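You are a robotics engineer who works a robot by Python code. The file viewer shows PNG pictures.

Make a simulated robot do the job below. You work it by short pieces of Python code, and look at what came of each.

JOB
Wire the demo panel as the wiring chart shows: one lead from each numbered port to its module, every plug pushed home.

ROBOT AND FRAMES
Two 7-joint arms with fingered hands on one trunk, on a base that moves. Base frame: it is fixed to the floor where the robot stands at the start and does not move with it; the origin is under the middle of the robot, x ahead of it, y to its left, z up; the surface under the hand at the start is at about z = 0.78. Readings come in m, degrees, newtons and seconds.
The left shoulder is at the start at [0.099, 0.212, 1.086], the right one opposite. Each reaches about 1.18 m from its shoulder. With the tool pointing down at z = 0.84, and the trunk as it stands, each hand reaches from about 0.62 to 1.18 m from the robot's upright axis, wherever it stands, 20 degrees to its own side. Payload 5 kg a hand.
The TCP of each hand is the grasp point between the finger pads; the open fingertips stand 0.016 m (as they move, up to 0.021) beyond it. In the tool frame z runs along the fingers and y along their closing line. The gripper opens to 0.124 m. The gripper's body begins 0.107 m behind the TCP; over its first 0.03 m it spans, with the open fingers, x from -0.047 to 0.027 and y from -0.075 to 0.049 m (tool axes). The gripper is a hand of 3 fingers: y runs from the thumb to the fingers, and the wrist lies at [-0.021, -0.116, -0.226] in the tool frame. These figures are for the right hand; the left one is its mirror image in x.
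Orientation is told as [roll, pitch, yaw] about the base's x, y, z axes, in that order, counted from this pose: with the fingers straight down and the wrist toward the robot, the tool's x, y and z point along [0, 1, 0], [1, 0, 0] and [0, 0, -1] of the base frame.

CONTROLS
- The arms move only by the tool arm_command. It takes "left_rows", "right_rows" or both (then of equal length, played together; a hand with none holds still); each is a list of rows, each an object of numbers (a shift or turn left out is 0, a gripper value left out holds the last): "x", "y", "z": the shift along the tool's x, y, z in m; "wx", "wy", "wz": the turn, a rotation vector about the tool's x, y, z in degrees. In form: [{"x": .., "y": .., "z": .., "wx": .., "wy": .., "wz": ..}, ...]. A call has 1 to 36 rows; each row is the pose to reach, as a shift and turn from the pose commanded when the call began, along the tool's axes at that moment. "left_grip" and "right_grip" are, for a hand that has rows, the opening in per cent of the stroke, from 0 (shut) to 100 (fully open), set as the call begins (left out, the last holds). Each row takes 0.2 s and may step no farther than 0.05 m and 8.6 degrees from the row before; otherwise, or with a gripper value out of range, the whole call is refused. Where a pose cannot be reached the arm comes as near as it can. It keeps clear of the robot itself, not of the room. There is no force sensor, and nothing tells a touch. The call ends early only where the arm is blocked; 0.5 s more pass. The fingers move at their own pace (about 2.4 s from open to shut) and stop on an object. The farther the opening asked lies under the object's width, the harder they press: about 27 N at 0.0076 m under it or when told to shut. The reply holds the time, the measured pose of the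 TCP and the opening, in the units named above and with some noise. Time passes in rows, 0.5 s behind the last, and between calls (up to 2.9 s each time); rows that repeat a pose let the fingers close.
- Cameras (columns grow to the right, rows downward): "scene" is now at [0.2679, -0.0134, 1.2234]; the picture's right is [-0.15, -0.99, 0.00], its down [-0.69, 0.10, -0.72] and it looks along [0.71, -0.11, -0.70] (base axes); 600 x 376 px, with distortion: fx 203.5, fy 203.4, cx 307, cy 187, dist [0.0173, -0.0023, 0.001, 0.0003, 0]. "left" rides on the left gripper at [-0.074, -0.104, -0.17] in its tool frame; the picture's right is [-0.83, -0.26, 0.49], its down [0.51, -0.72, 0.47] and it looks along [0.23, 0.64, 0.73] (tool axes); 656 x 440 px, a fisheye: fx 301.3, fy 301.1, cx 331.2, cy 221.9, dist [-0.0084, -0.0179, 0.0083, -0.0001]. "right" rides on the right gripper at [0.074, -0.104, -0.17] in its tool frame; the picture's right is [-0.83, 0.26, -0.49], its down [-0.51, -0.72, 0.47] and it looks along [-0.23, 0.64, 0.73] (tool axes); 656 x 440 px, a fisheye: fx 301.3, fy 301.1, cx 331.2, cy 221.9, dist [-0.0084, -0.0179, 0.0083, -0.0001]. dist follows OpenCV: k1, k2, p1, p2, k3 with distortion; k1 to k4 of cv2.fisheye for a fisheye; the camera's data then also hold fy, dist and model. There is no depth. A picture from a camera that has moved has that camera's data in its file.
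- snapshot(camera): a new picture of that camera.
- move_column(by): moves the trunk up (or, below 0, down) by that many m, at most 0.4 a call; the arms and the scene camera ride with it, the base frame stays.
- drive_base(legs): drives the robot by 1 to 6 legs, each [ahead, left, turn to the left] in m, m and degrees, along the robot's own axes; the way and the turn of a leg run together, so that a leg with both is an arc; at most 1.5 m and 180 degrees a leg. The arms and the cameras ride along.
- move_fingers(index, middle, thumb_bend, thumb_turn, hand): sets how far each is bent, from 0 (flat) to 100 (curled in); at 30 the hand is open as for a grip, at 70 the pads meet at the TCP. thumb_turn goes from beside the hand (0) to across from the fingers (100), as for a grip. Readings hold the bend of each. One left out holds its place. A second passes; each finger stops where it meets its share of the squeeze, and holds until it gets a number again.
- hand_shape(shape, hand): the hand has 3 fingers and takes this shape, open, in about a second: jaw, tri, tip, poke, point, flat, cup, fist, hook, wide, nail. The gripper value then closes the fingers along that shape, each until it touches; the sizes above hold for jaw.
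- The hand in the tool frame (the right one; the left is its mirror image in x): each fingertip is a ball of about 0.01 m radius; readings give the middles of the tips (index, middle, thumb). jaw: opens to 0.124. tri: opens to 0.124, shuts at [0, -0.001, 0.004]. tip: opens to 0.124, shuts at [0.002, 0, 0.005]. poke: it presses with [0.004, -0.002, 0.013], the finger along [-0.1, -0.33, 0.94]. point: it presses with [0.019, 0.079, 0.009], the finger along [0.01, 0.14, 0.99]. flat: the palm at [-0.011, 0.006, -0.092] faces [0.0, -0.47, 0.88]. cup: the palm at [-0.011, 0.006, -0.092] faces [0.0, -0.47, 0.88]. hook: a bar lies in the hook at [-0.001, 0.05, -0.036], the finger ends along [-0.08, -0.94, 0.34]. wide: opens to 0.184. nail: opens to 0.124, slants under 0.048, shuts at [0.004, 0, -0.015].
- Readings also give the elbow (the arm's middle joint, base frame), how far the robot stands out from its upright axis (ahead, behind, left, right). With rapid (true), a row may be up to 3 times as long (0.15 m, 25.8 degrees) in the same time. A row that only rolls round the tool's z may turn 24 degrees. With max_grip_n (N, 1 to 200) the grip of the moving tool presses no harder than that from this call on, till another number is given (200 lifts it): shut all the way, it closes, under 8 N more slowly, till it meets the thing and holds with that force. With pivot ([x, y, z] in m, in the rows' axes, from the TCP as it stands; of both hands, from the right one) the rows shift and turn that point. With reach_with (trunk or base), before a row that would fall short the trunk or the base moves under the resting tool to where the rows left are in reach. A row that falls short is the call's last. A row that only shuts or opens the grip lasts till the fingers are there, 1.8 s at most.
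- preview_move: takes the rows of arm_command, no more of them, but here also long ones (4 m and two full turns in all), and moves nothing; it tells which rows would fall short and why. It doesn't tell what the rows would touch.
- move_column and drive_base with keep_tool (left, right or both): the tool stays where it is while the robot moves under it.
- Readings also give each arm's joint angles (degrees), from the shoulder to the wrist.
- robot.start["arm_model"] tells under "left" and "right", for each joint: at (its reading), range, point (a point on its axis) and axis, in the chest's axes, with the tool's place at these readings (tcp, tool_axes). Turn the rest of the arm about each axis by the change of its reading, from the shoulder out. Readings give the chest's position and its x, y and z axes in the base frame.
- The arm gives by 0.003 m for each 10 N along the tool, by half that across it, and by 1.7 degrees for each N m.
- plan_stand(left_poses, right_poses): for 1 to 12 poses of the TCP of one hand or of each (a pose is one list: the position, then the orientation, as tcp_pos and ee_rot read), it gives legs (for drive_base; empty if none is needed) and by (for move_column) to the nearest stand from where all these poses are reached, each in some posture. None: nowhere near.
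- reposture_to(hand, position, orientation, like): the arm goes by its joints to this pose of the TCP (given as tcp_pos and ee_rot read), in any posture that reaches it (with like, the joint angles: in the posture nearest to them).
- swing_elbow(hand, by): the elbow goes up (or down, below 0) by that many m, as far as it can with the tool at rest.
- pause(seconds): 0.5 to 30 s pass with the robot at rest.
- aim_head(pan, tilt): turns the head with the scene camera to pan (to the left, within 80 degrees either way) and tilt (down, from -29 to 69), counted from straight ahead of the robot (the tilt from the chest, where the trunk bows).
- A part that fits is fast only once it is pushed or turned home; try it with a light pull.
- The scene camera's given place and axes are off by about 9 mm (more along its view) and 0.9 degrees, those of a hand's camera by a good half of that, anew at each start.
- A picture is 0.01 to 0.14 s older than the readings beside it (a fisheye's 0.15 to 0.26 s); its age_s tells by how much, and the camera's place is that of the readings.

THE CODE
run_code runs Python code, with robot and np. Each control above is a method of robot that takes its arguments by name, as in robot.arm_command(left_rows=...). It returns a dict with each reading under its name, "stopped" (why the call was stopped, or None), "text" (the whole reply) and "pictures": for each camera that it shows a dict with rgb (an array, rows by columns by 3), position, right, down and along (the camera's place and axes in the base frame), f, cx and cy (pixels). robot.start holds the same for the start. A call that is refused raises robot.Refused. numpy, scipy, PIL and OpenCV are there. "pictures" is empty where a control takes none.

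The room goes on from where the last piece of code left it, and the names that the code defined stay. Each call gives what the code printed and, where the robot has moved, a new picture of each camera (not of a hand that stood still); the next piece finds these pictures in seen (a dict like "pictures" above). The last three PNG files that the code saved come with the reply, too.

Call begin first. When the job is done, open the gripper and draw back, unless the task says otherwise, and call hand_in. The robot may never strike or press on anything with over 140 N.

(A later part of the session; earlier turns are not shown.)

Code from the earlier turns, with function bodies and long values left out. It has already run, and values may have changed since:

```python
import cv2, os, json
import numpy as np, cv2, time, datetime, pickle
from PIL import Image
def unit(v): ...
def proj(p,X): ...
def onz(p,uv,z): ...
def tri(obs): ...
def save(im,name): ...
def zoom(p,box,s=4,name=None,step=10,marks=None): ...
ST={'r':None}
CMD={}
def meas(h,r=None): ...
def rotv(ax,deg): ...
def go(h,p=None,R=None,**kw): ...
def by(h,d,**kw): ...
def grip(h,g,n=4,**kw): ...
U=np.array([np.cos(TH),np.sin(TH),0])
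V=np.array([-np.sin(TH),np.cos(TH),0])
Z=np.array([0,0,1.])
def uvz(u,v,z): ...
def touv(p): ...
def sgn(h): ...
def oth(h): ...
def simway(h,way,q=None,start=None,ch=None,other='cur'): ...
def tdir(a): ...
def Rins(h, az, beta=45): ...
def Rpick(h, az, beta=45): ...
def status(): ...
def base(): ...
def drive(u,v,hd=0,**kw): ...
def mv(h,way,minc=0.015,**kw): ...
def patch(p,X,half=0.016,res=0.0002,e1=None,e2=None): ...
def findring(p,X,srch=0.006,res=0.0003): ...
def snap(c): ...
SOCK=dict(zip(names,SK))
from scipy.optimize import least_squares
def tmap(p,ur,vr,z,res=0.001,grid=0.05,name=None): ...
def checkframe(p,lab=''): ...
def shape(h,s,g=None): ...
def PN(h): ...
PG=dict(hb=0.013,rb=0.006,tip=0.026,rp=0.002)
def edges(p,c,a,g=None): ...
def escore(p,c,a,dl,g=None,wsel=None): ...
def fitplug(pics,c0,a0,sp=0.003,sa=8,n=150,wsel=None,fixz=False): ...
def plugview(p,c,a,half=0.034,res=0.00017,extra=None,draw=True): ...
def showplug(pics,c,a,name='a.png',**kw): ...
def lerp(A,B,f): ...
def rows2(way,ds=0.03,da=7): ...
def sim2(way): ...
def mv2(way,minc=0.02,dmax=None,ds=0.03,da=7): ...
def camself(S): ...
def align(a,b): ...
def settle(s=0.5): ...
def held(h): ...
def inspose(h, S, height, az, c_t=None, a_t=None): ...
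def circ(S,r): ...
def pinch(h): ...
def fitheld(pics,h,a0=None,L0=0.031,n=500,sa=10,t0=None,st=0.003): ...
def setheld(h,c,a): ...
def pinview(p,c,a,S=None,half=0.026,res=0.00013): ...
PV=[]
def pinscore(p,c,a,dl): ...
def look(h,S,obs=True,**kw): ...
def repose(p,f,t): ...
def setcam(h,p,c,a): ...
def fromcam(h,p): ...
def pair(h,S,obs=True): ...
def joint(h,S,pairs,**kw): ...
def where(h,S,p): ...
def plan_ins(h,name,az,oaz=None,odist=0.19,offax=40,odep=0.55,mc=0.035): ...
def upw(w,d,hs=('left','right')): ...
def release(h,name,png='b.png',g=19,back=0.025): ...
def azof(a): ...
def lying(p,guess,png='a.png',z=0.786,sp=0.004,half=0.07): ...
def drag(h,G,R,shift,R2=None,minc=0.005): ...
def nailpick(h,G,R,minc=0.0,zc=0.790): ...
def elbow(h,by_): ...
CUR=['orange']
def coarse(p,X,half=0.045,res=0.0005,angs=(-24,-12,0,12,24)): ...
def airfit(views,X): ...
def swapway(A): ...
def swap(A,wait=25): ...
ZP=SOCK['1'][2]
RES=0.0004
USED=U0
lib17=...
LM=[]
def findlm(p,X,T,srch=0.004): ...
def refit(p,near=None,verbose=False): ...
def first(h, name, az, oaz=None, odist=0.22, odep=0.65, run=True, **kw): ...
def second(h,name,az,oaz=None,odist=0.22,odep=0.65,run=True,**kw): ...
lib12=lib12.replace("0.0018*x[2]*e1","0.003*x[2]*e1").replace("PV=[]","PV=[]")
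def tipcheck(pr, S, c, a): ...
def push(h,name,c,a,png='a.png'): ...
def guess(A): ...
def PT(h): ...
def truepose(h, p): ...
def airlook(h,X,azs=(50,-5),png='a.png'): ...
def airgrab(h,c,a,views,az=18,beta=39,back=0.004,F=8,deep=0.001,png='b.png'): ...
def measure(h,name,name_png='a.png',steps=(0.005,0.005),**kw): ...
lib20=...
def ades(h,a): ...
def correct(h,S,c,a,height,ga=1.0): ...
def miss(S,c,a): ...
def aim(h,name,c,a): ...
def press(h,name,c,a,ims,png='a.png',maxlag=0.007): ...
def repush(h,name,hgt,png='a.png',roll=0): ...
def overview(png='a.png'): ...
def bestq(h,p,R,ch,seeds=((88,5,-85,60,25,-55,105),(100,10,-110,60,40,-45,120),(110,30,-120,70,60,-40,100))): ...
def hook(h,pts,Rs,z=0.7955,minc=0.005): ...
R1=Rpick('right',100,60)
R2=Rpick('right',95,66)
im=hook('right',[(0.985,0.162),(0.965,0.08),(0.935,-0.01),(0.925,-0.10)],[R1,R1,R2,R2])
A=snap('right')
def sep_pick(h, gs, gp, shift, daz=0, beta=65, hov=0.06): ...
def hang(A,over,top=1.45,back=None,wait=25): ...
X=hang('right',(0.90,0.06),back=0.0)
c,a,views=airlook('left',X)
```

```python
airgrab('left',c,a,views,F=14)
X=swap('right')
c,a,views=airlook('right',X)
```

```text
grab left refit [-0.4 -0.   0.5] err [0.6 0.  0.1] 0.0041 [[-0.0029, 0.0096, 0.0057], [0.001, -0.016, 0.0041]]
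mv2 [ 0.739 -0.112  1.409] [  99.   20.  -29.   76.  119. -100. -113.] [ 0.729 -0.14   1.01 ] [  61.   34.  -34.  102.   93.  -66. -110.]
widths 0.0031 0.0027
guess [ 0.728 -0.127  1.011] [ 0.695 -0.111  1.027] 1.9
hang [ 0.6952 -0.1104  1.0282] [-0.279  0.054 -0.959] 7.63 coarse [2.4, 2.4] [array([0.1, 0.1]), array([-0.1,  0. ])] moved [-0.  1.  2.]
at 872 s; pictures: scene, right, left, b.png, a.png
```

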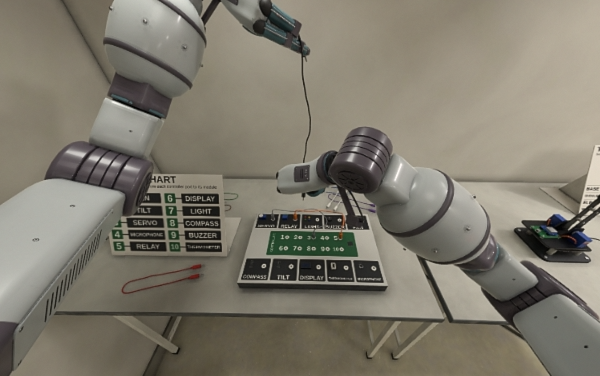

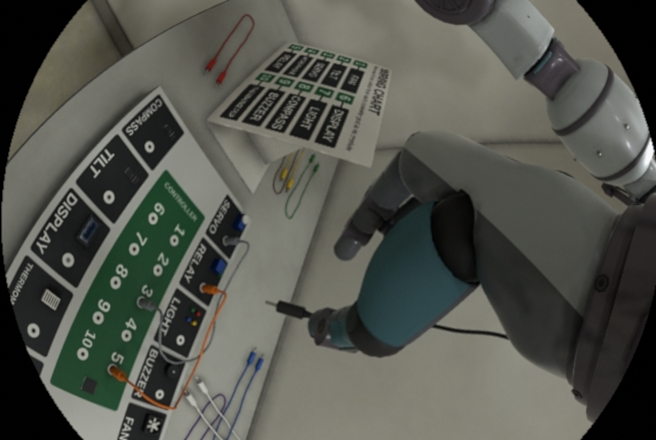

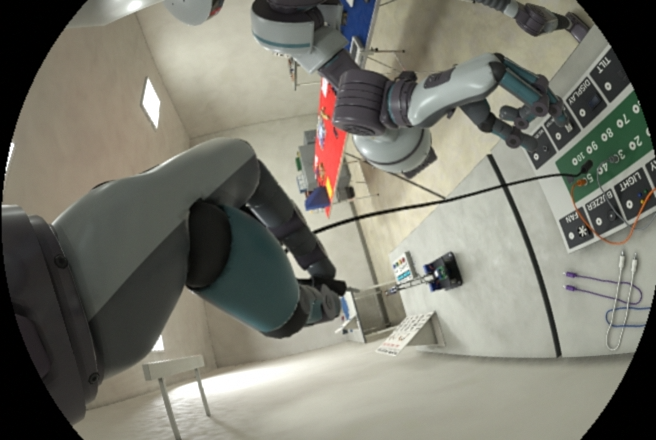

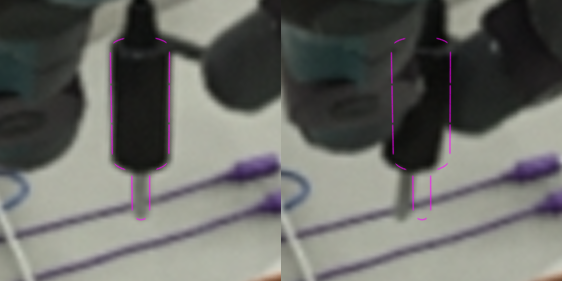

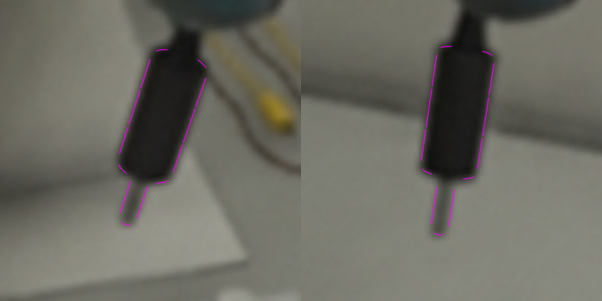

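```python
airgrab('right',c,a,views,F=14)
lib17=lib17.replace("{h:(w[h][0]+0.05*U+0.12*Z,w[h][1]),o:(w[o][0]+0.03*U+0.14*Z,w[o][1])},w]","{h:(w[h][0]+0.13*Z,w[h][1]),o:(w[o][0]+0.14*Z,w[o][1])},w]")
open('lib17.py','w').write(lib17); exec(lib17)
first('left','4',0,oaz=70,odist=0.24,odep=0.75)
c,a=measure('left','4')
```

```text
grab right refit [-0.1  0.   0. ] err [-0.  -0.1 -0.4] 0.0001 [[0.0034, 0.0087, 0.006], [-0.0028, -0.0168, 0.0039]]
ins [ 49.  26. -45. 113.  40. -51. -46.] 0.0002 {'table': (0.077, 'bulge1'), 'panel': (0.034, 'bulge2'), 'camself': (0.061, 'cam')}
view right cost 0.002 dist 0.241 dir [ 0.28  0.74 -0.61] incam [-0.65 -0.04  0.76] clear 0.035 [ 53.  46. -36. 100.  92. -32. -66.]
obs tcp [ 0.788 -0.265  0.95 ]
{'clear': 0.012, 'what': 'left camself:cam row 1', 'ikerr': 0.0, 'jm': {'left': 18, 'right': 37}, 'dmax': 0.349, 'ql': [51.0, 27.0, -48.0, 113.0, 40.0, -50.0, -43.0], 'qr': [46.0, 37.0, -22.0, 100.0, 84.0, -43.0, -67.0]}
mv2 [ 0.676 -0.194  0.886] [ 51.  27. -47. 112.  40. -49. -44.] [ 0.789 -0.265  0.948] [ 46.  36. -22. 100.  84. -43. -68.]
pin [-10.6   5.8  21.2] axis [-0.325  0.095 -0.941] s 2.1 [-2.  -0.8 -0.6  0.2 -0.3] a_tool [-0.83 -0.26  0.5 ]
[[-0.0032, 0.0102, 0.0059], [0.0023, -0.0147, 0.0037]] 0.0026
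at 901 s; pictures: scene, right, left, b.png, a.png
```

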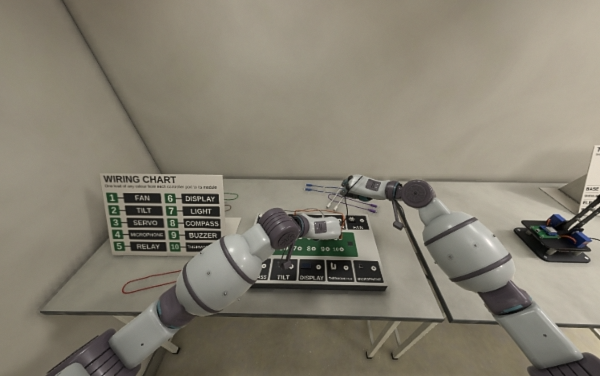

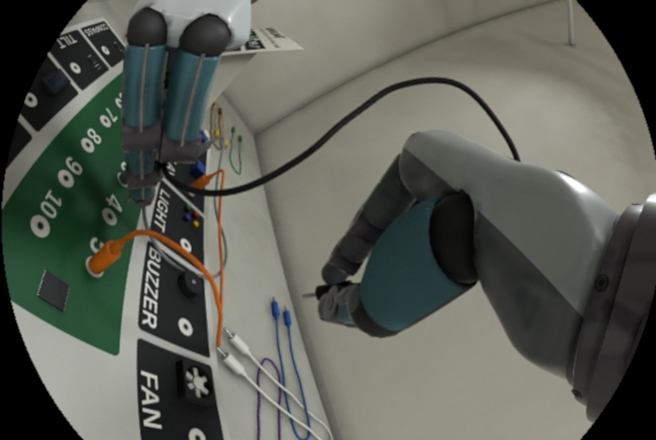

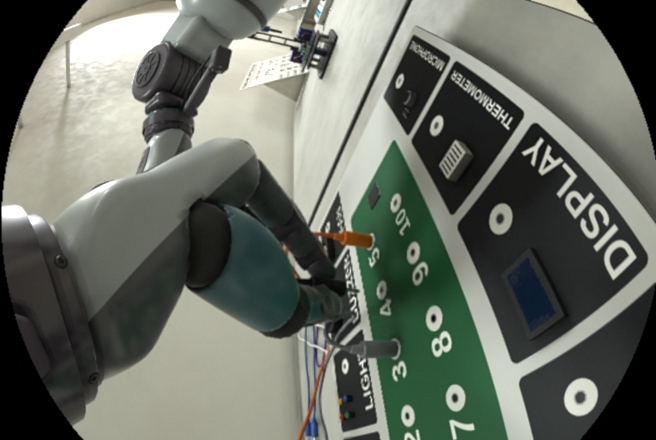

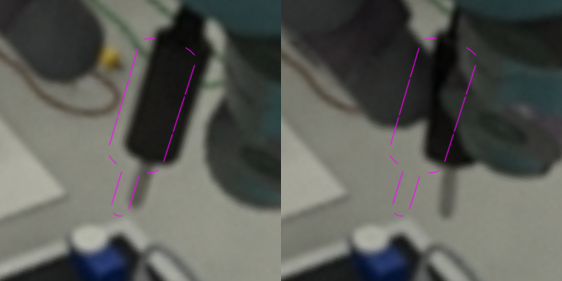

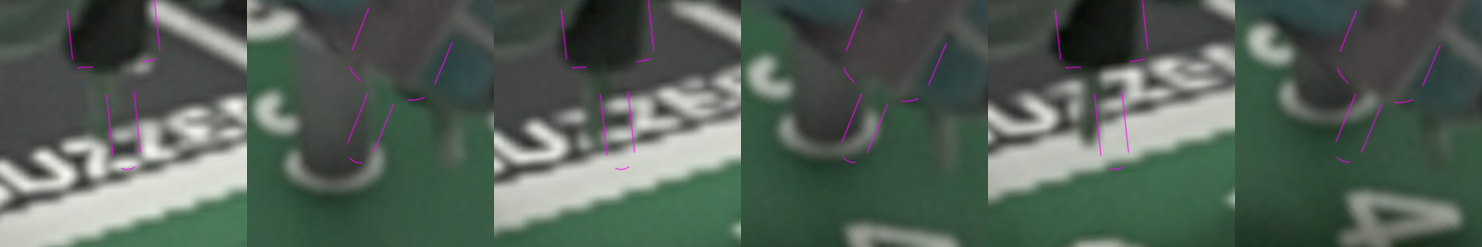

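```python
grip('right',0,n=0,max_grip_n=7,quiet=True)
def byeye(h,name,xy0,xy1,k=-1,png='a.png',st=0.001):
    S=SOCK[name]; prs=ST['prs']; n=len(prs); k%=n; i=len(PV)-2*n+2*k
    pr=[repose(p,prs[k][0],prs[-1][0]) for p in prs[k]]
    X,e=tri([(pr[0],PV[i](*xy0)),(pr[1],PV[i+1](*xy1))]); a0=unit(X-pinch(h)); print('eye',(touv(X-S)*1000).round(1),e,touv(a0).round(2),np.linalg.norm(X-pinch(h)).round(4))
    c,a,pics=joint(h,S,prs,a0=a0,sa=4,t0=X+0.0015*a0,st=st,L0=np.linalg.norm(X-pinch(h))+0.0015)
    save(np.hstack([pinview(p,c,a,half=0.016) for p in pics]),png); return c,a
c,a=byeye('left','4',(101,138),(206,152))
```

```text
eye [ 1.4  2.4 20.8] [array([-0.9,  0.6]), array([-0.9,  0.2])] [ 0.   -0.05 -1.  ] 0.0295
pin [ 1.1  1.3 19.2] axis [ 0.019 -0.063 -0.998] s 1.8 [ 0.2  0.2 -0.3  0.7  0.1] a_tool [-0.62 -0.11  0.78]
at 901 s; pictures: scene, a.png
```

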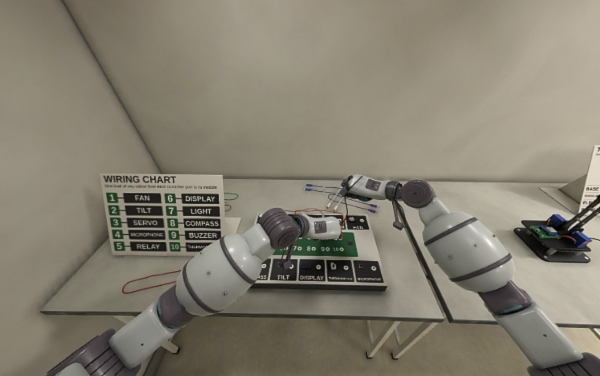

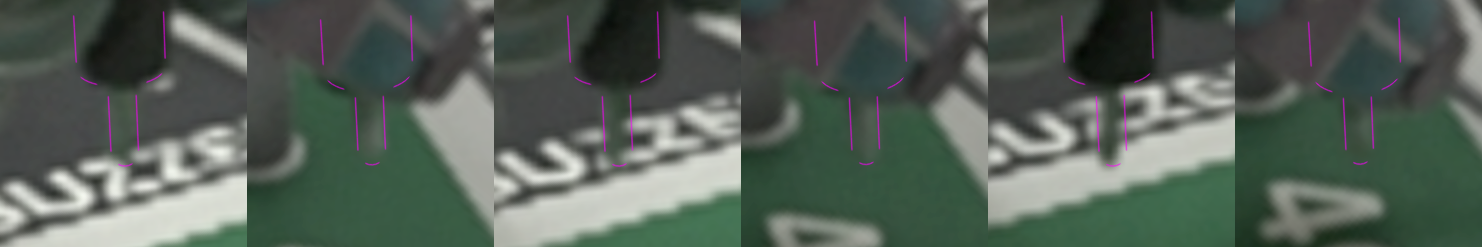

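```python
lib12=lib12.replace("+0.03*(x[:2]@x[:2])+0.15*(x[2:]@x[2:])","+len(pics)*(0.09*(x[:2]@x[:2])+0.05*(x[2:]@x[2:]))").replace("PV=[]","PV=globals().get('PV',[])")
open('lib12.py','w').write(lib12); exec(lib12)
lib20=lib20.replace("    pr=pair(h,S,False); c,a=fromcam(h,pr[0]); correct(h,S,c,a,0.0025,ga=0)","    pr=pair(h,S,False); c,a=fromcam(h,pr[0]); correct(h,S,c,a,0.0025,ga=0)\n    if np.hypot(*a[:2])<0.06: grip(h,0,n=1,max_grip_n=200,quiet=True)")
lib20=lib20.replace("by(h,[0,0,-dz],ds=0.002,hold=1,quiet=True,**(dict(grip=0,max_grip_n=200) if len(log)==1 else {})); tot+=dz",
 "by(h,fix-dz*Z,ds=0.002,hold=1,quiet=True,**(dict(grip=0,max_grip_n=200) if len(log)==0 else {})); tot+=dz").replace("    tot=0; log=[]\n","    tot=0; log=[]; fix=np.zeros(3)\n")
lib20=lib20.replace("        if len(log)==1: ims.append","        fix=-0.6*(c+PG['tip']*a-S)*np.array([1,1,0]) if len(log)<3 else np.zeros(3)\n        if len(log)==1: ims.append")
lib20=lib20.replace("round(float(lag)*1000,1)))","round(float(lag)*1000,1),ST['r'][h+'_fingertips'][2][0]))").replace("or lag>0.011","or lag>0.0095")
open('lib20.py','w').write(lib20); exec(lib20)
push('left','4',c,a)
```

```text
tip [-0.2  0.4  1.6] seen [(3.5, -0.04), (-0.8, 0.01)] fix [0. 0.] axis [-0.  0. -1.]
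NOT PRESSED
at 910 s; pictures: scene, left, a.png
```

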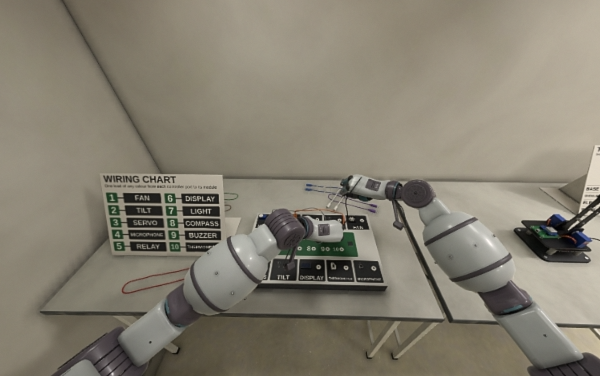

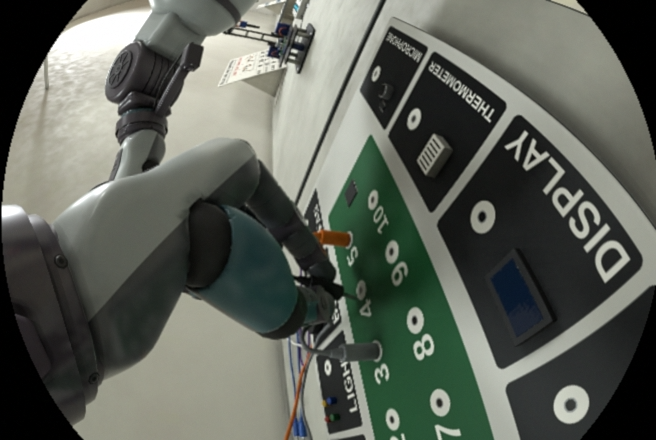

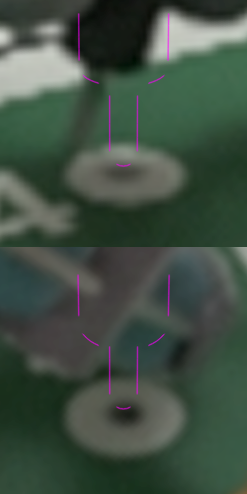

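```python
print(ST['r']['left_fingertips'][::2],ST['r']['left_width'])
grip('left',0,n=0,max_grip_n=10,quiet=True)
by('left',[0,0,0.02],ds=0.01,hold=1,quiet=True)
S=SOCK['4']; pr=pair('left',S); ST['prs']=[pr]; c,a=fromcam('left',pr[0])
save(np.hstack([pinview(p,c,a,half=0.04,res=0.00013) for p in pr]),'a.png'); print(ST['r']['left_fingertips'][::2],ST['r']['right_fingertips'][::2])
```

```text
[[-0.0031, 0.0089, 0.0048], [0.0057, -0.0144, 0.0034]] 0.0016
[[-0.0039, 0.0085, 0.0054], [0.0049, -0.0164, 0.0036]] [[0.0037, 0.0087, 0.0063], [-0.0029, -0.017, 0.0051]]
at 916 s; pictures: scene, left, a.png
```

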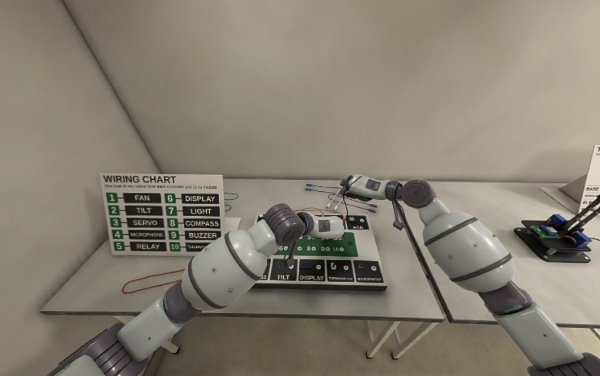

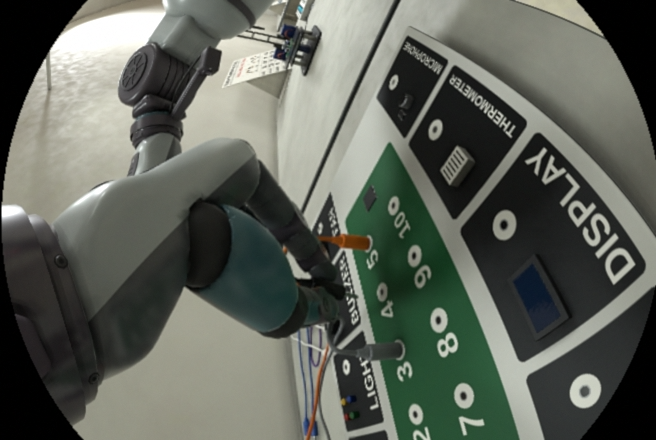

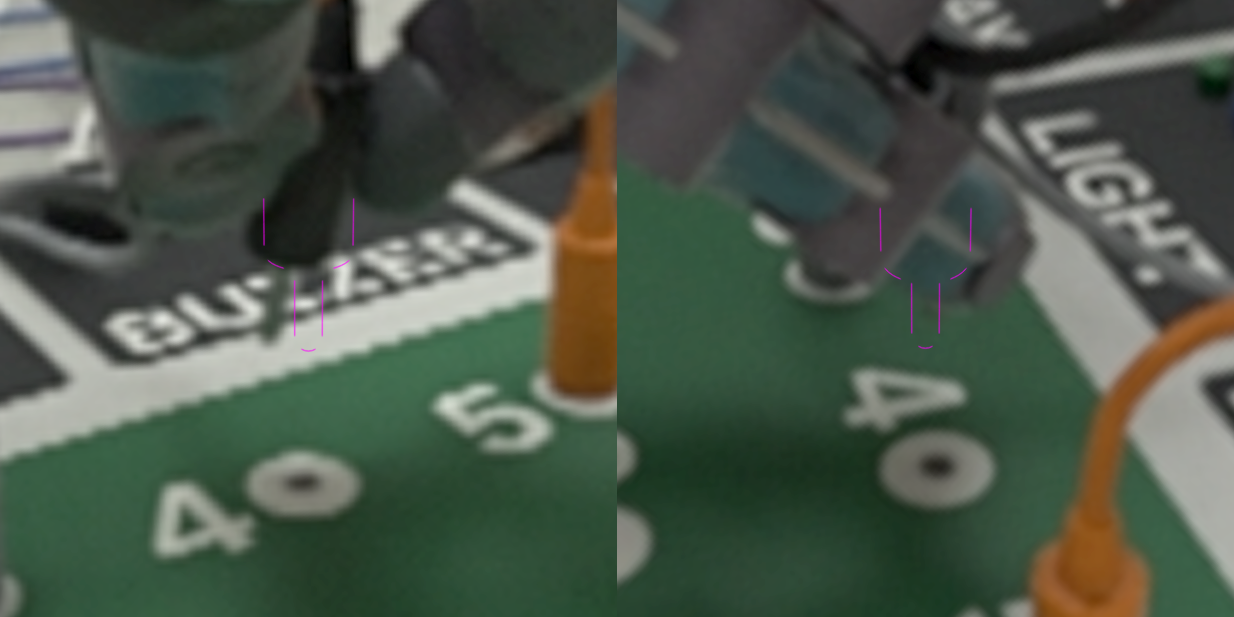

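```python
lib20=lib20.replace("\n    if np.hypot(*a[:2])<0.06: grip(h,0,n=1,max_grip_n=200,quiet=True)","").replace("if len(log)==0 else {}","if len(log)==2 else {}")
lib20=lib20.replace("r=np.hypot(at[0],at[2])\n","y=np.clip(at[1],-0.2,0.0); r=np.sqrt(1-y*y)\n").replace("r*np.sin(b2),at[1],r*np.cos(b2)","r*np.sin(b2),y,r*np.cos(b2)")
open('lib20.py','w').write(lib20); exec(lib20)
grip('left',0,n=1,max_grip_n=7,quiet=True)
c,a=byeye('left','4',(270,333),(310,322),png='b.png')
c,a,ims,e,o=aim('left','4',c,a); print(e)
save(np.hstack(ims),'a.png')
```

```text
eye [ 0.4  4.  23.1] [array([ 1.1, -0.7]), array([ 1.2, -0.3])] [ 0.05  0.07 -1.  ] 0.0307
pin [ 1.   4.3 21.9] axis [ 0.04   0.085 -0.996] s 2.4 [-0.1 -0.2  0.3  0.2 -0.1] a_tool [-0.58 -0.2   0.79]
tip [0.5 0.8 1.1] seen [(-0.7, 0.42), (-1.1, 0.22)] fix [ 0.2 -2. ] axis [-0.  0. -1.]
tip [ 0.7 -0.9  1.1] seen [(-0.3, 0.39), (-1.0, 0.18)] fix [ 0.  -0.1] axis [ 0.   -0.04 -1.  ]
tip [-0.7 -0.5  0.7] seen [(-1.1, 0.57), (0.4, 0.06)] fix [-0.2 -0.2] axis [ 0.   -0.02 -1.  ]
0.0011566146609340276
at 923 s; pictures: scene, left, b.png, a.png
```

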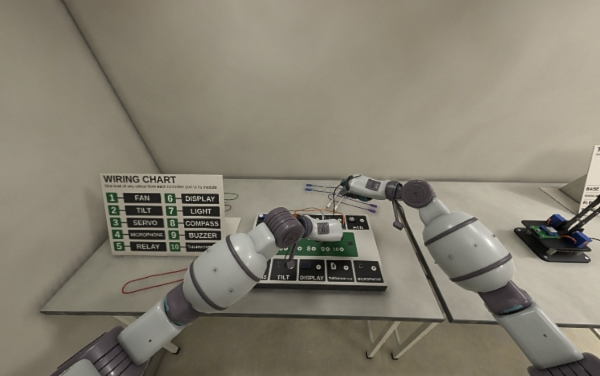

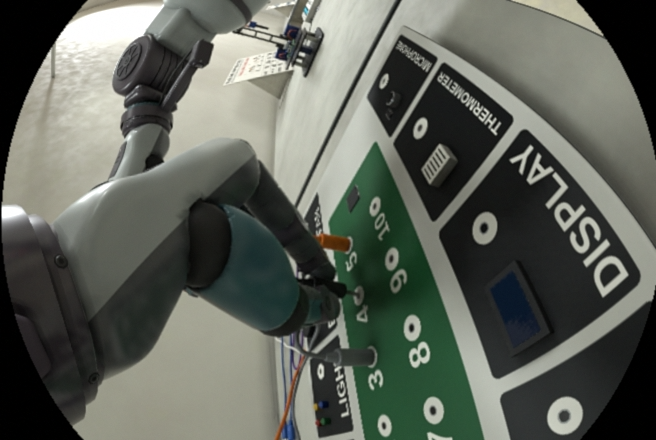

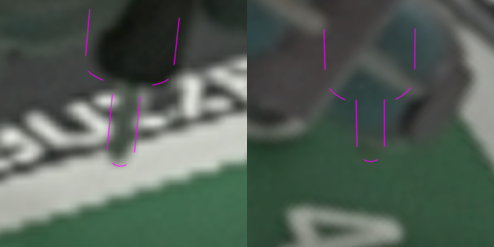

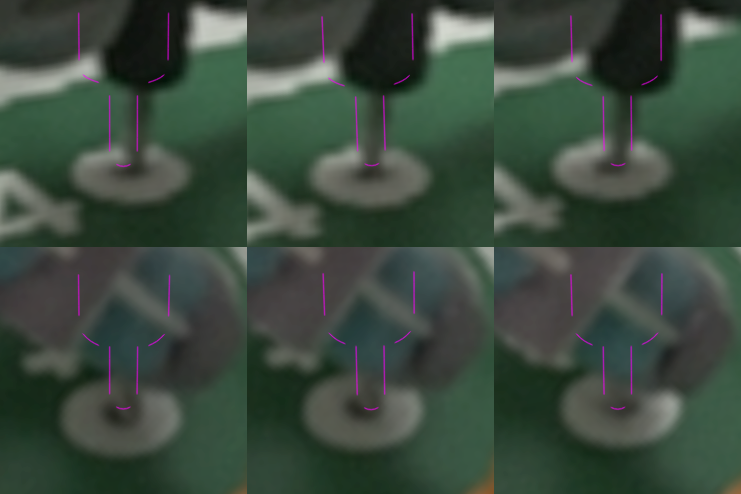

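```python
S=SOCK['4']; p=pair('left',S,False)[0]; c,a=fromcam('left',p); tip=c+PG['tip']*a
v=unit(S-p['position']); n=np.cross(Z,unit([v[0],v[1],0])); a=unit(a+0.09*n); c=tip-PG['tip']*a; setcam('left',p,c,a)
correct('left',S,c,a,0.0007,ga=0); pr=pair('left',S); c,a=where('left',S,pr[0]); print(tipcheck(pr,S,c,a))
press('left','4',c,a,[np.vstack([pinview(p,c,a,half=0.016) for p in pr])])
```

```text
pin [0.2 0.1 0.7] axis [ 0.048  0.049 -0.998]
(array([4.34284587e-05, 2.08013317e-04, 0.00000000e+00]), [(0.2, 0.59), (0.0, 0.17)])
swung [1.1 1.2 0. ] [ 0.5 -0.2 -2.1]
[([0.0, -0.5, -4.0], 1.0, 0.0026), ([-0.7, -0.3, -7.5], 2.5, 0.0046), ([0.0, -1.2, -10.4], 4.6, 0.0052), ([-0.1, -0.5, -14.7], 4.3, 0.0052), ([0.3, -0.5, -15.1], 6.9, 0.0052), ([-0.1, -0.3, -16.2], 7.8, 0.0061), ([-0.1, -0.3, -16.7], 9.3, 0.0061)] 0.0001
at 936 s; pictures: scene, left, a.png
```

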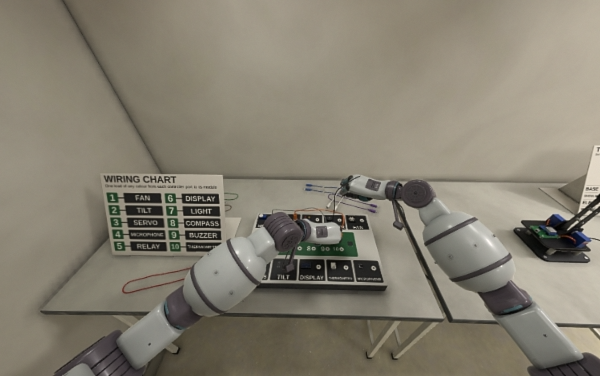

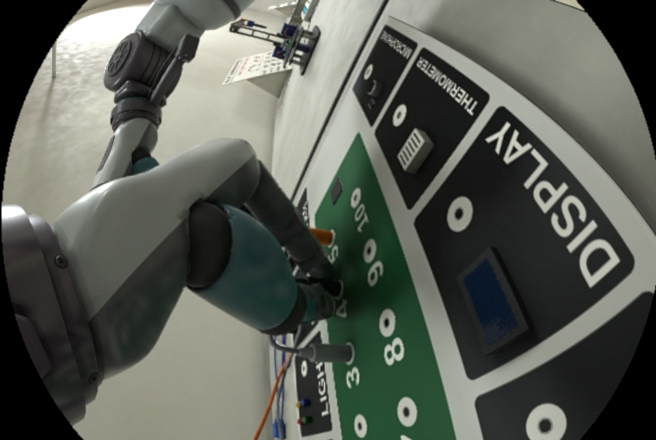

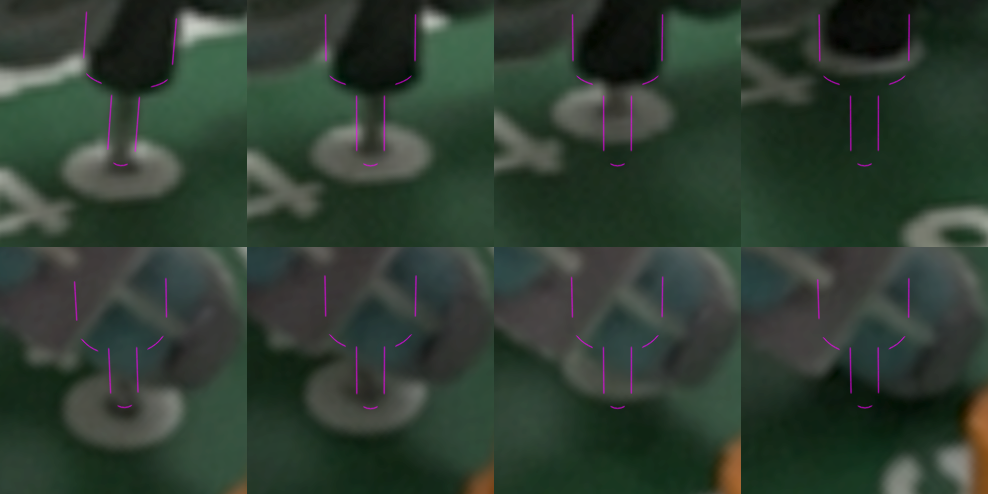

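```python
release('left','4',g=16)
def second(h,name,az,via=None,oaz=None,odist=0.23,odep=0.7,run=True,**kw):
    o=oth(h); w=plan_ins(h,name,az,oaz=oaz,odist=odist,odep=odep,**kw)
    way=[{o:(CMD[o][0]+uvz(-0.03,-0.06*sgn(o),0.13),CMD[o][1])}]
    if via is not None: way.append({h:(uvz(*via),lerp(CMD[h],w[h],0.5)[1])})
    way+=[upw(w,0.08*Z,[h]),upw(w,0.10*Z,[o]),w]
    print(sim2(way))
    if run: mv2(way,minc=0.012)
    return way
second('right','MIC',50,via=(0.70,-0.42,1.02),oaz=-20)
c,a=measure('right','MIC')
```

```text
seat 4 [-0.1 -0.1 13. ] [-0.001 -0.003 -1.   ] 5.7
ins [  39.   51.  -22.  104.  112.  -85. -123.] 0.0 {'table': (0.103, 'cam'), 'panel': (0.063, 'thumbb'), 'camself': (0.042, 'cam')}
view left cost 0.023 dist 0.234 dir [ 0.77 -0.34 -0.54] incam [ 0.71 -0.    0.71] clear 0.035 [ 64.   9. -89. 120.   2. -62. -82.]
obs tcp [ 0.45  -0.459  0.927]
{'clear': 0.021, 'what': 'left other:thumb row 28', 'ikerr': 0.0, 'jm': {'left': 10, 'right': 26}, 'dmax': 0.305, 'ql': [68.0, 9.0, -92.0, 120.0, 2.0, -62.0, -76.0], 'qr': [37.0, 49.0, -19.0, 104.0, 111.0, -87.0, -123.0]}
mv2 [ 0.451 -0.458  0.926] [ 68.   9. -92. 120.   2. -62. -76.] [ 0.556 -0.344  0.886] [  37.   49.  -19.  104.  111.  -87. -122.]
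refit: few marks 0
refit: few marks 0
refit: few marks 0
refit: few marks 0
refit: few marks 0
refit: few marks 0
pin [ 7.6  6.7 21.9] axis [ 0.01   0.119 -0.993] s 3.6 [-0.6  0.6 -1.8  1.2 -0.8] a_tool [ 0.54 -0.11  0.83]
[[0.0047, 0.0072, 0.0052], [-0.0027, -0.0167, 0.0048]] 0.0
at 955 s; pictures: scene, right, left, b.png, a.png
```

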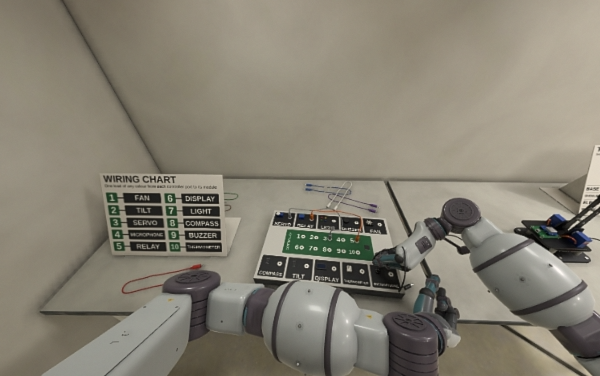

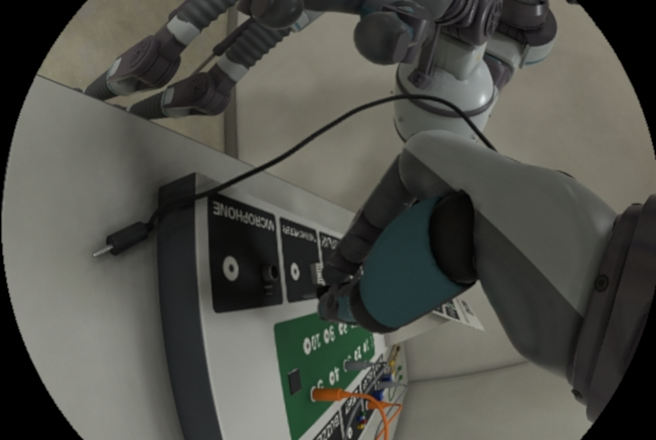

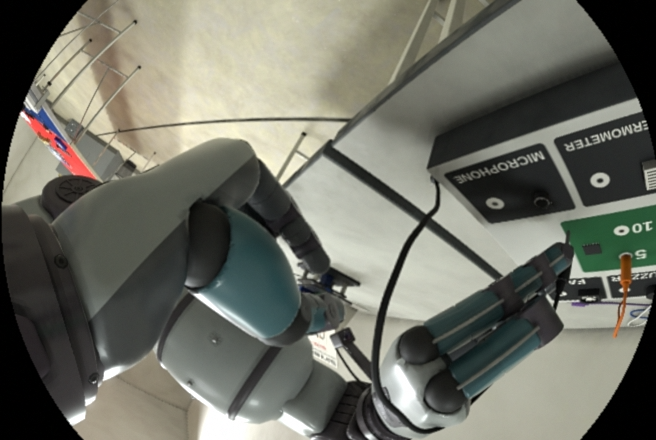

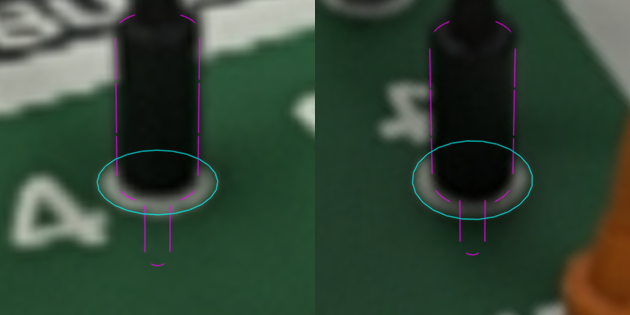

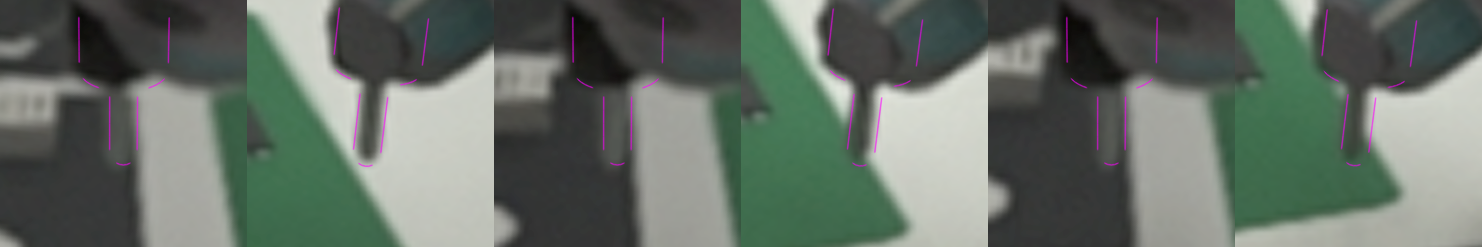

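```python
grip('right',0,n=0,max_grip_n=6,quiet=True)
pL=snap('left'); pR=snap('right'); ps=snap('scene')
print('MIC',touv(onz(pL,(495,203),ZP)),touv(onz(pR,(231,268),ZP)),touv(SOCK['MIC']))
print('THERMO',touv(onz(pL,(600,180),ZP)),touv(onz(pR,(295,271),ZP)),touv(SOCK['THERMO']))
print('10',touv(onz(pL,(622,231),ZP)),touv(SOCK['10']))
zoom(ps,(230,160,470,330),5,'a.png',step=0)
status(); print(sorted(os.listdir('pics'))[-8:])
```

```text
MIC [ 0.53922889 -0.39218611  0.81957201] [ 0.53596727 -0.39059298  0.81957201] [ 0.55683321 -0.34203707  0.81957201]
THERMO [ 0.54861064 -0.30089642  0.81957201] [ 0.54474819 -0.29811415  0.81957201] [ 0.55883918 -0.25118365  0.81957201]
10 [ 0.6199736  -0.30027399  0.81957201] [ 0.62824906 -0.24566439  0.81957201]
left [ 0.451 -0.458  0.926] [ 67.9   9.3 -92.1 120.    1.6 -61.6 -76.2] {'table': (0.117, 'elbow'), 'panel': (0.102, 'elbow'), 'camself': (0.038, 'cam'), 'other': (0.041, 'thumb')}
right [ 0.557 -0.343  0.876] [  37.    48.7  -19.2  103.4  110.1  -87.3 -123.3] {'panel': (0.097, 'thumbb'), 'camself': (0.036, 'cam'), 'other': (0.041, 'palm')}
['874_scene.json', '874_scene.png', '876_left.json', '876_left.png', '877_right.json', '877_right.png', '878_scene.json', '878_scene.png']
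at 956 s; pictures: scene, a.png
```

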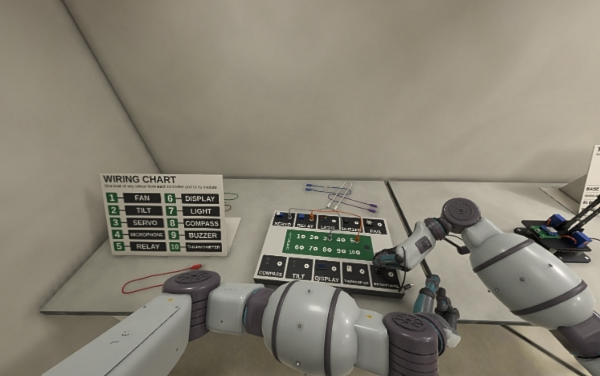

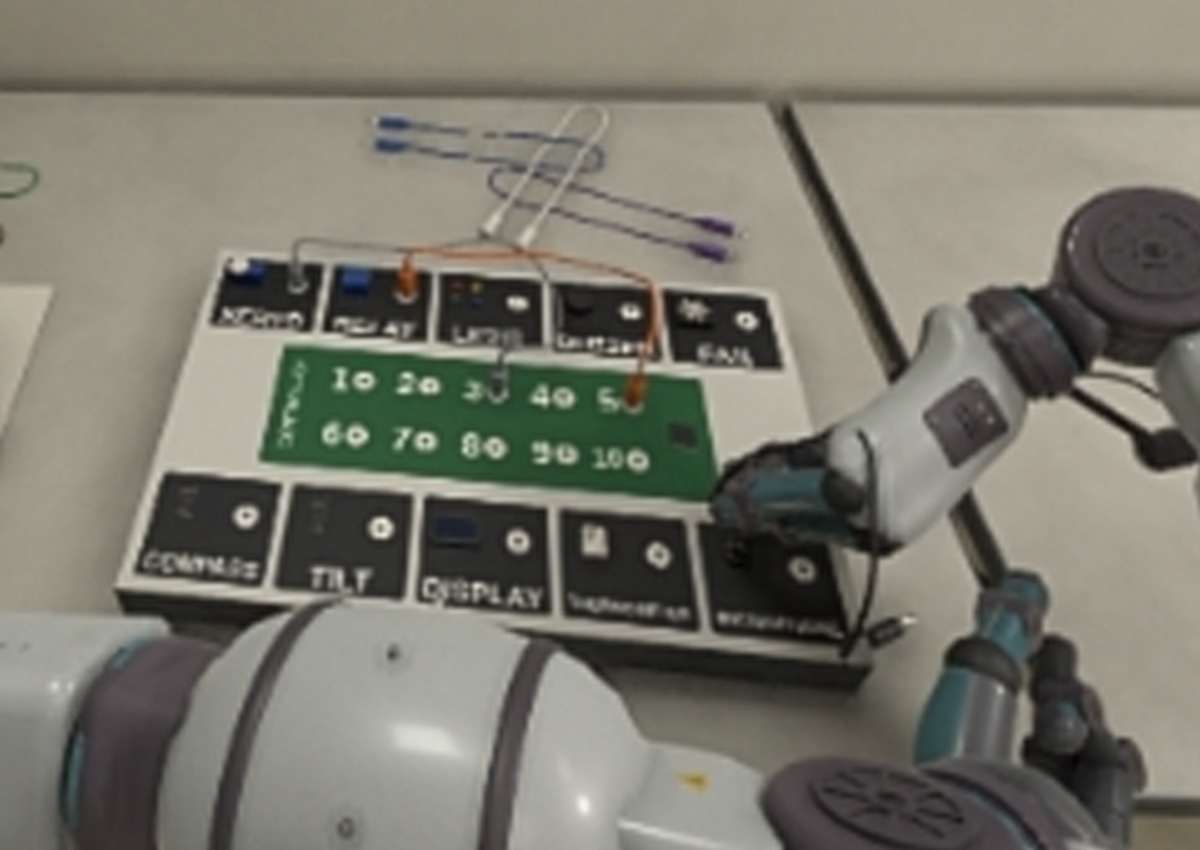

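```python
RL=CMD['left'][1]; print(touv(RL.T).round(2))
way=[(uvz(0.40,-0.44,0.95),RL),(uvz(0.40,-0.28,1.02),RL),(uvz(0.50,-0.05,1.12),Rins('left',-55,45)),(uvz(0.56,0.04,1.12),Rins('left',-30,45))]
for i in range(1,5): print(simway('left',way[:i]))
```

```text
[[-0.37 -0.65  0.67]
 [-0.4  -0.54 -0.74]
 [ 0.84 -0.54 -0.06]]
{'clear': 0.03, 'what': 'camself:cam', 'ikerr': np.float64(0.0), 'jm': 17, 'q': array([ 66.,   9., -94., 127.,  -0., -69., -76.])}
{'clear': 0.028, 'what': 'camself:cam', 'ikerr': np.float64(0.0353), 'jm': 1, 'q': array([ 67.,  27., -86., 143.,   7., -66., -81.])}
{'clear': 0.028, 'what': 'camself:cam', 'ikerr': np.float64(0.048), 'jm': 1, 'q': array([  73.,   58.,  -45.,  129.,  116.,  -67., -100.])}
{'clear': 0.028, 'what': 'camself:cam', 'ikerr': np.float64(0.048), 'jm': 1, 'q': array([ 69.,  70., -42., 130., 108., -53., -88.])}
at 956 s; pictures: none, as the robot has not moved
```

```python
R1=lerp((0,RL),(0,Rins('left',-70,45)),0.35)[1]
for way in ([(uvz(0.40,-0.44,0.95),RL),(uvz(0.43,-0.33,1.03),RL),(uvz(0.50,-0.2,1.12),R1),(uvz(0.57,-0.05,1.14),Rins('left',-55,45)),(uvz(0.58,0.02,1.14),Rins('left',-30,45))],):
    for i in range(1,6): print(simway('left',way[:i]))
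s=simway('left',way)
if s['ikerr']<0.004 and s['clear']>0.015:
    mv('left',way[:2],ds=0.02); save(zoom(snap('scene'),(230,160,470,330),4,step=0),'a.png')
```

```text
{'clear': 0.03, 'what': 'camself:cam', 'ikerr': np.float64(0.0), 'jm': 17, 'q': array([ 66.,   9., -94., 127.,  -0., -69., -76.])}
{'clear': 0.028, 'what': 'camself:cam', 'ikerr': np.float64(0.0), 'jm': 2, 'q': array([ 74.,  22., -87., 142.,  11., -70., -77.])}
{'clear': 0.028, 'what': 'camself:cam', 'ikerr': np.float64(0.007), 'jm': 1, 'q': array([ 90.,  45., -70., 141.,  70., -54., -90.])}
{'clear': 0.028, 'what': 'camself:cam', 'ikerr': np.float64(0.007), 'jm': 1, 'q': array([  89.,   57.,  -61.,  119.,  124.,  -64., -107.])}
{'clear': 0.028, 'what': 'camself:cam', 'ikerr': np.float64(0.007), 'jm': 1, 'q': array([ 89.,  70., -62., 128., 111., -49., -87.])}
at 956 s; pictures: none, as the robot has not moved
```

```python
drive(-0.08,-0.114,0,keep_tool='right')
RL=CMD['left'][1]
way=[(uvz(0.38,-0.33,1.03),RL),(uvz(0.46,-0.18,1.12),R1),(uvz(0.54,-0.02,1.14),Rins('left',-55,45)),(uvz(0.56,0.04,1.12),Rins('left',-30,45))]
print(simway('left',way))
mv('left',way,ds=0.025); settle()
save(zoom(snap('scene'),(230,160,470,330),4,step=0),'a.png')
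```

```text
base [-0.081 -0.121  0.1  ]
{'clear': 0.033, 'what': 'camself:cam', 'ikerr': np.float64(0.0), 'jm': 3, 'q': array([ 95.,  68., -71., 118., 117., -48., -97.])}
left [ 0.5533 -0.1038  1.12  ] [44.9, 0.1, -134.5] err [ 1.3 -1.3  0. ] 0.2 w 0.0208 q [93.1, 67.2, -68.1, 118.3, 115.9, -49.2, -95.8]
at 964 s; pictures: scene, left, a.png
```

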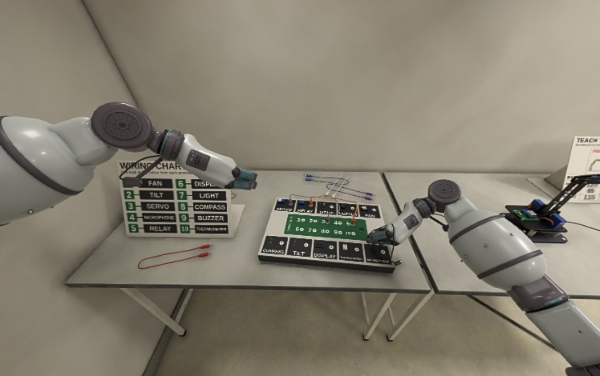

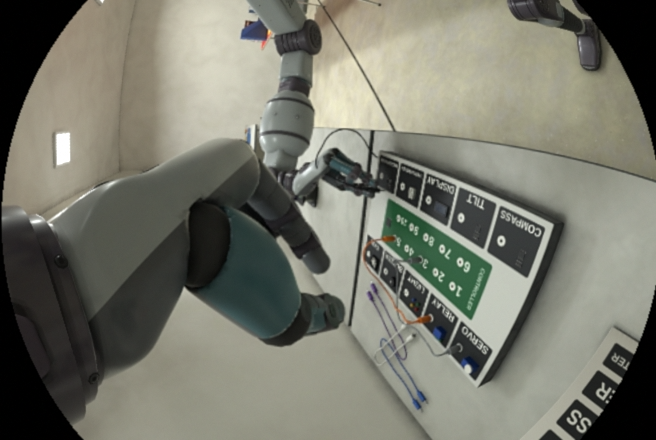

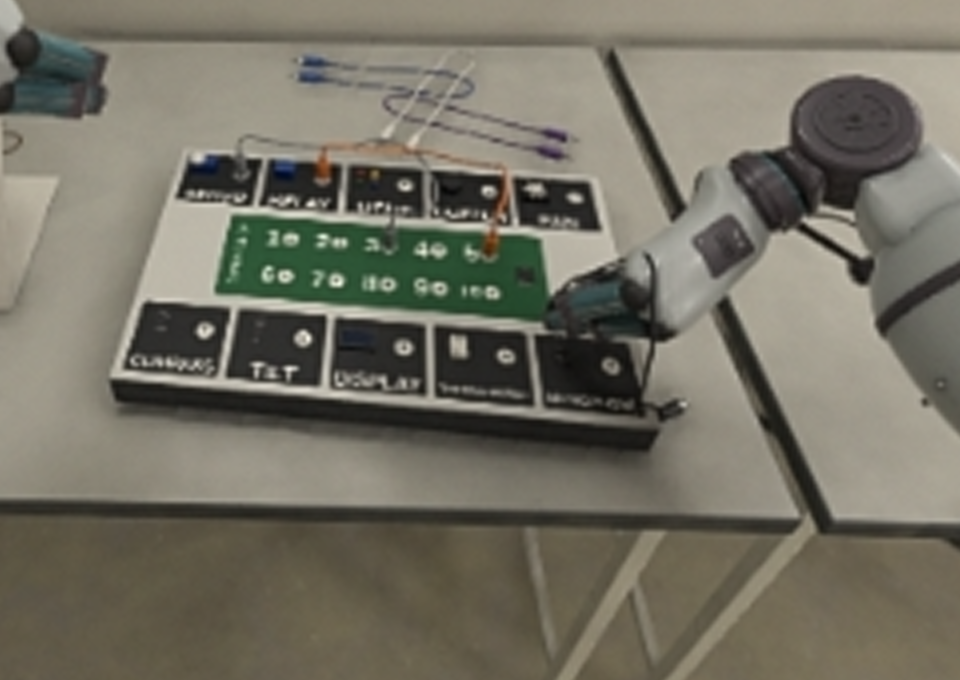

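```python
SOCK0={k:v.copy() for k,v in SOCK.items()}; LM0=list(LM); PC=uvz(0.658,-0.139,ZP); PPOSE=np.zeros(3); PAX=[U.copy(),V.copy()]
lib21=r'''
def ptrans(X,x): return PC+uvz(x[0],x[1],0)+(np.asarray(X)-PC)@rotv(Z,x[2]).T
def setpanel(x):
    PPOSE[:]=x
    for k in SOCK0: SOCK[k]=ptrans(SOCK0[k],x)
    LM[:]=[(ptrans(X,x),T) for X,T in LM0]; PAX[:]=[rotv(Z,x[2])@U,rotv(Z,x[2])@V]
def findlm(p,X,T,srch=0.004):
    uv=proj(p,X)
    if not (10<uv[0]<p['rgb'].shape[1]-10 and 10<uv[1]<p['rgb'].shape[0]-10): return None,0
    im=patch(p,X,26*RES+srch,RES,-PAX[1],-PAX[0])[...,2].astype(np.float32)
    m=cv2.matchTemplate(im,T,cv2.TM_CCOEFF_NORMED); i,j=np.unravel_index(m.argmax(),m.shape)
    if i in (0,m.shape[0]-1) or j in (0,m.shape[1]-1): return None,0
    di=0.5*(m[i-1,j]-m[i+1,j])/(m[i-1,j]-2*m[i,j]+m[i+1,j]); dj=0.5*(m[i,j-1]-m[i,j+1])/(m[i,j-1]-2*m[i,j]+m[i,j+1])
    c=(m.shape[0]-1)/2
    return X-PAX[1]*(j+dj-c)*RES-PAX[0]*(i+di-c)*RES,float(m[i,j])
def locate(pics,x0=None,srch=0.012):
    if x0 is not None: setpanel(x0)
    for sr in (srch,0.004):
        A=[];B=[]
        for p in pics:
            for n in SOCK:
                if n in USED: continue
                Y,s=findring(p,SOCK[n],sr)
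                if s>0.87: A.append(SOCK0[n]); B.append(Y)
            for (X,T),(X0,_) in zip(LM,LM0):
                Y,s=findlm(p,X,T,sr)
                if s>0.86: A.append(X0); B.append(Y)
        A=np.array(A);B=np.array(B)
        if len(A)<4: print('locate: few',len(A)); return
        o=least_squares(lambda x:((ptrans(A,x*[.001,.001,1])-B)[:,:2]*1000).ravel(),PPOSE*[1000,1000,1],loss='soft_l1'); setpanel(o.x*[.001,.001,1])
    print('panel moved',o.x.round(2),'n',len(A),'rms',o.fun.std().round(2))
'''
open('lib21.py','w').write(lib21); exec(lib21)
USED.discard('4')
locate([snap('left'),snap('right'),pL],[-0.002,-0.056,-4.8])
mv('right',[(uvz(0.54,-0.40,1.0),Rins('right',50,40)),(uvz(0.56,-0.42,1.15),Rins('right',60,45)),(uvz(0.58,-0.42,1.30),Rins('right',68,58))],ds=0.015,minc=0.005)
settle(2); print(ST['r']['right_fingertips'][::2])
```

```text
panel moved [ -2.82 -58.74  -4.59] n 76 rms 1.12
right [ 0.455  -0.5552  1.3017] [-58.1, -0.3, 143.2] err [-0.4 -2.6  1.7] 0.4 w 0.0 q [83.4, 50.4, -24.4, 84.7, 135.7, -109.1, -124.7]
[[0.0039, 0.0033, 0.0051], [-0.0006, -0.0107, 0.0037]]
at 974 s; pictures: scene, right
```

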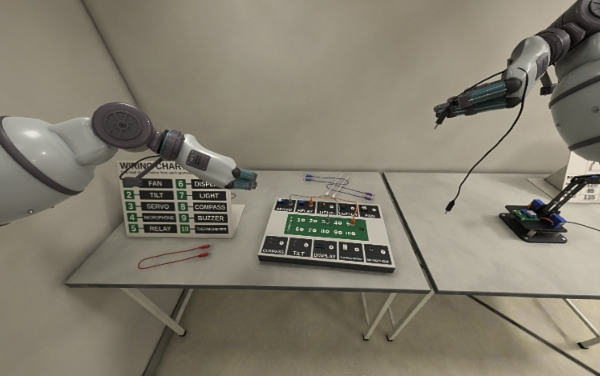

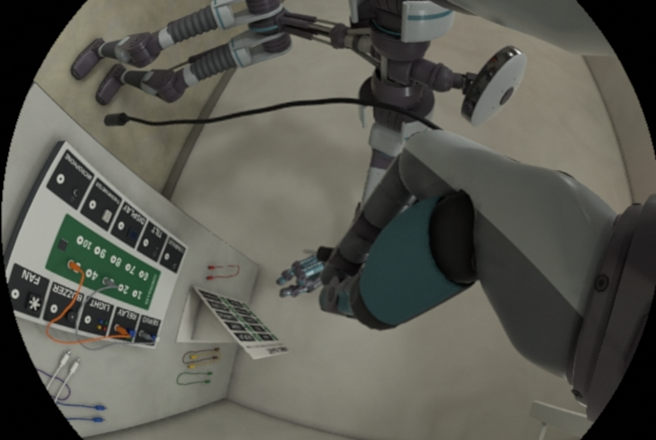

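```python
mv('right',(uvz(0.72,-0.30,1.30),CMD['right'][1]),ds=0.0046,minc=0.0)
mv('right',(uvz(0.74,-0.12,1.33),CMD['right'][1]),ds=0.0046,minc=0.0)
settle(10); status()
ps=snap('scene'); zoom(ps,(250,40,450,240),4,'a.png',step=20)
```

```text
right [ 0.6218 -0.4725  1.301 ] [-58.1, -0.3, 143.2] err [ 0.7 -0.7  1. ] 0.4 w 0.0 q [95.7, 31.8, -32.8, 63.3, 122.6, -109.1, -130.5]
right [ 0.6863 -0.3042  1.333 ] [-58.1, -0.3, 143.2] err [ 0.4 -1.5  3. ] 0.4 w 0.0 q [100.5, 19.5, -37.9, 62.0, 118.5, -99.1, -125.4]
left [0.562 0.039 1.12 ] [ 93.   67.1 -68.2 118.3 115.9 -49.1 -96. ] {'lwall': (0.118, 'elbow'), 'camself': (0.055, 'cam')}
right [ 0.741 -0.122  1.333] [ 100.5   19.5  -37.9   62.   118.5  -99.1 -125.4] {'camself': (0.031, 'cam')}
at 1003 s; pictures: scene, right, a.png
```

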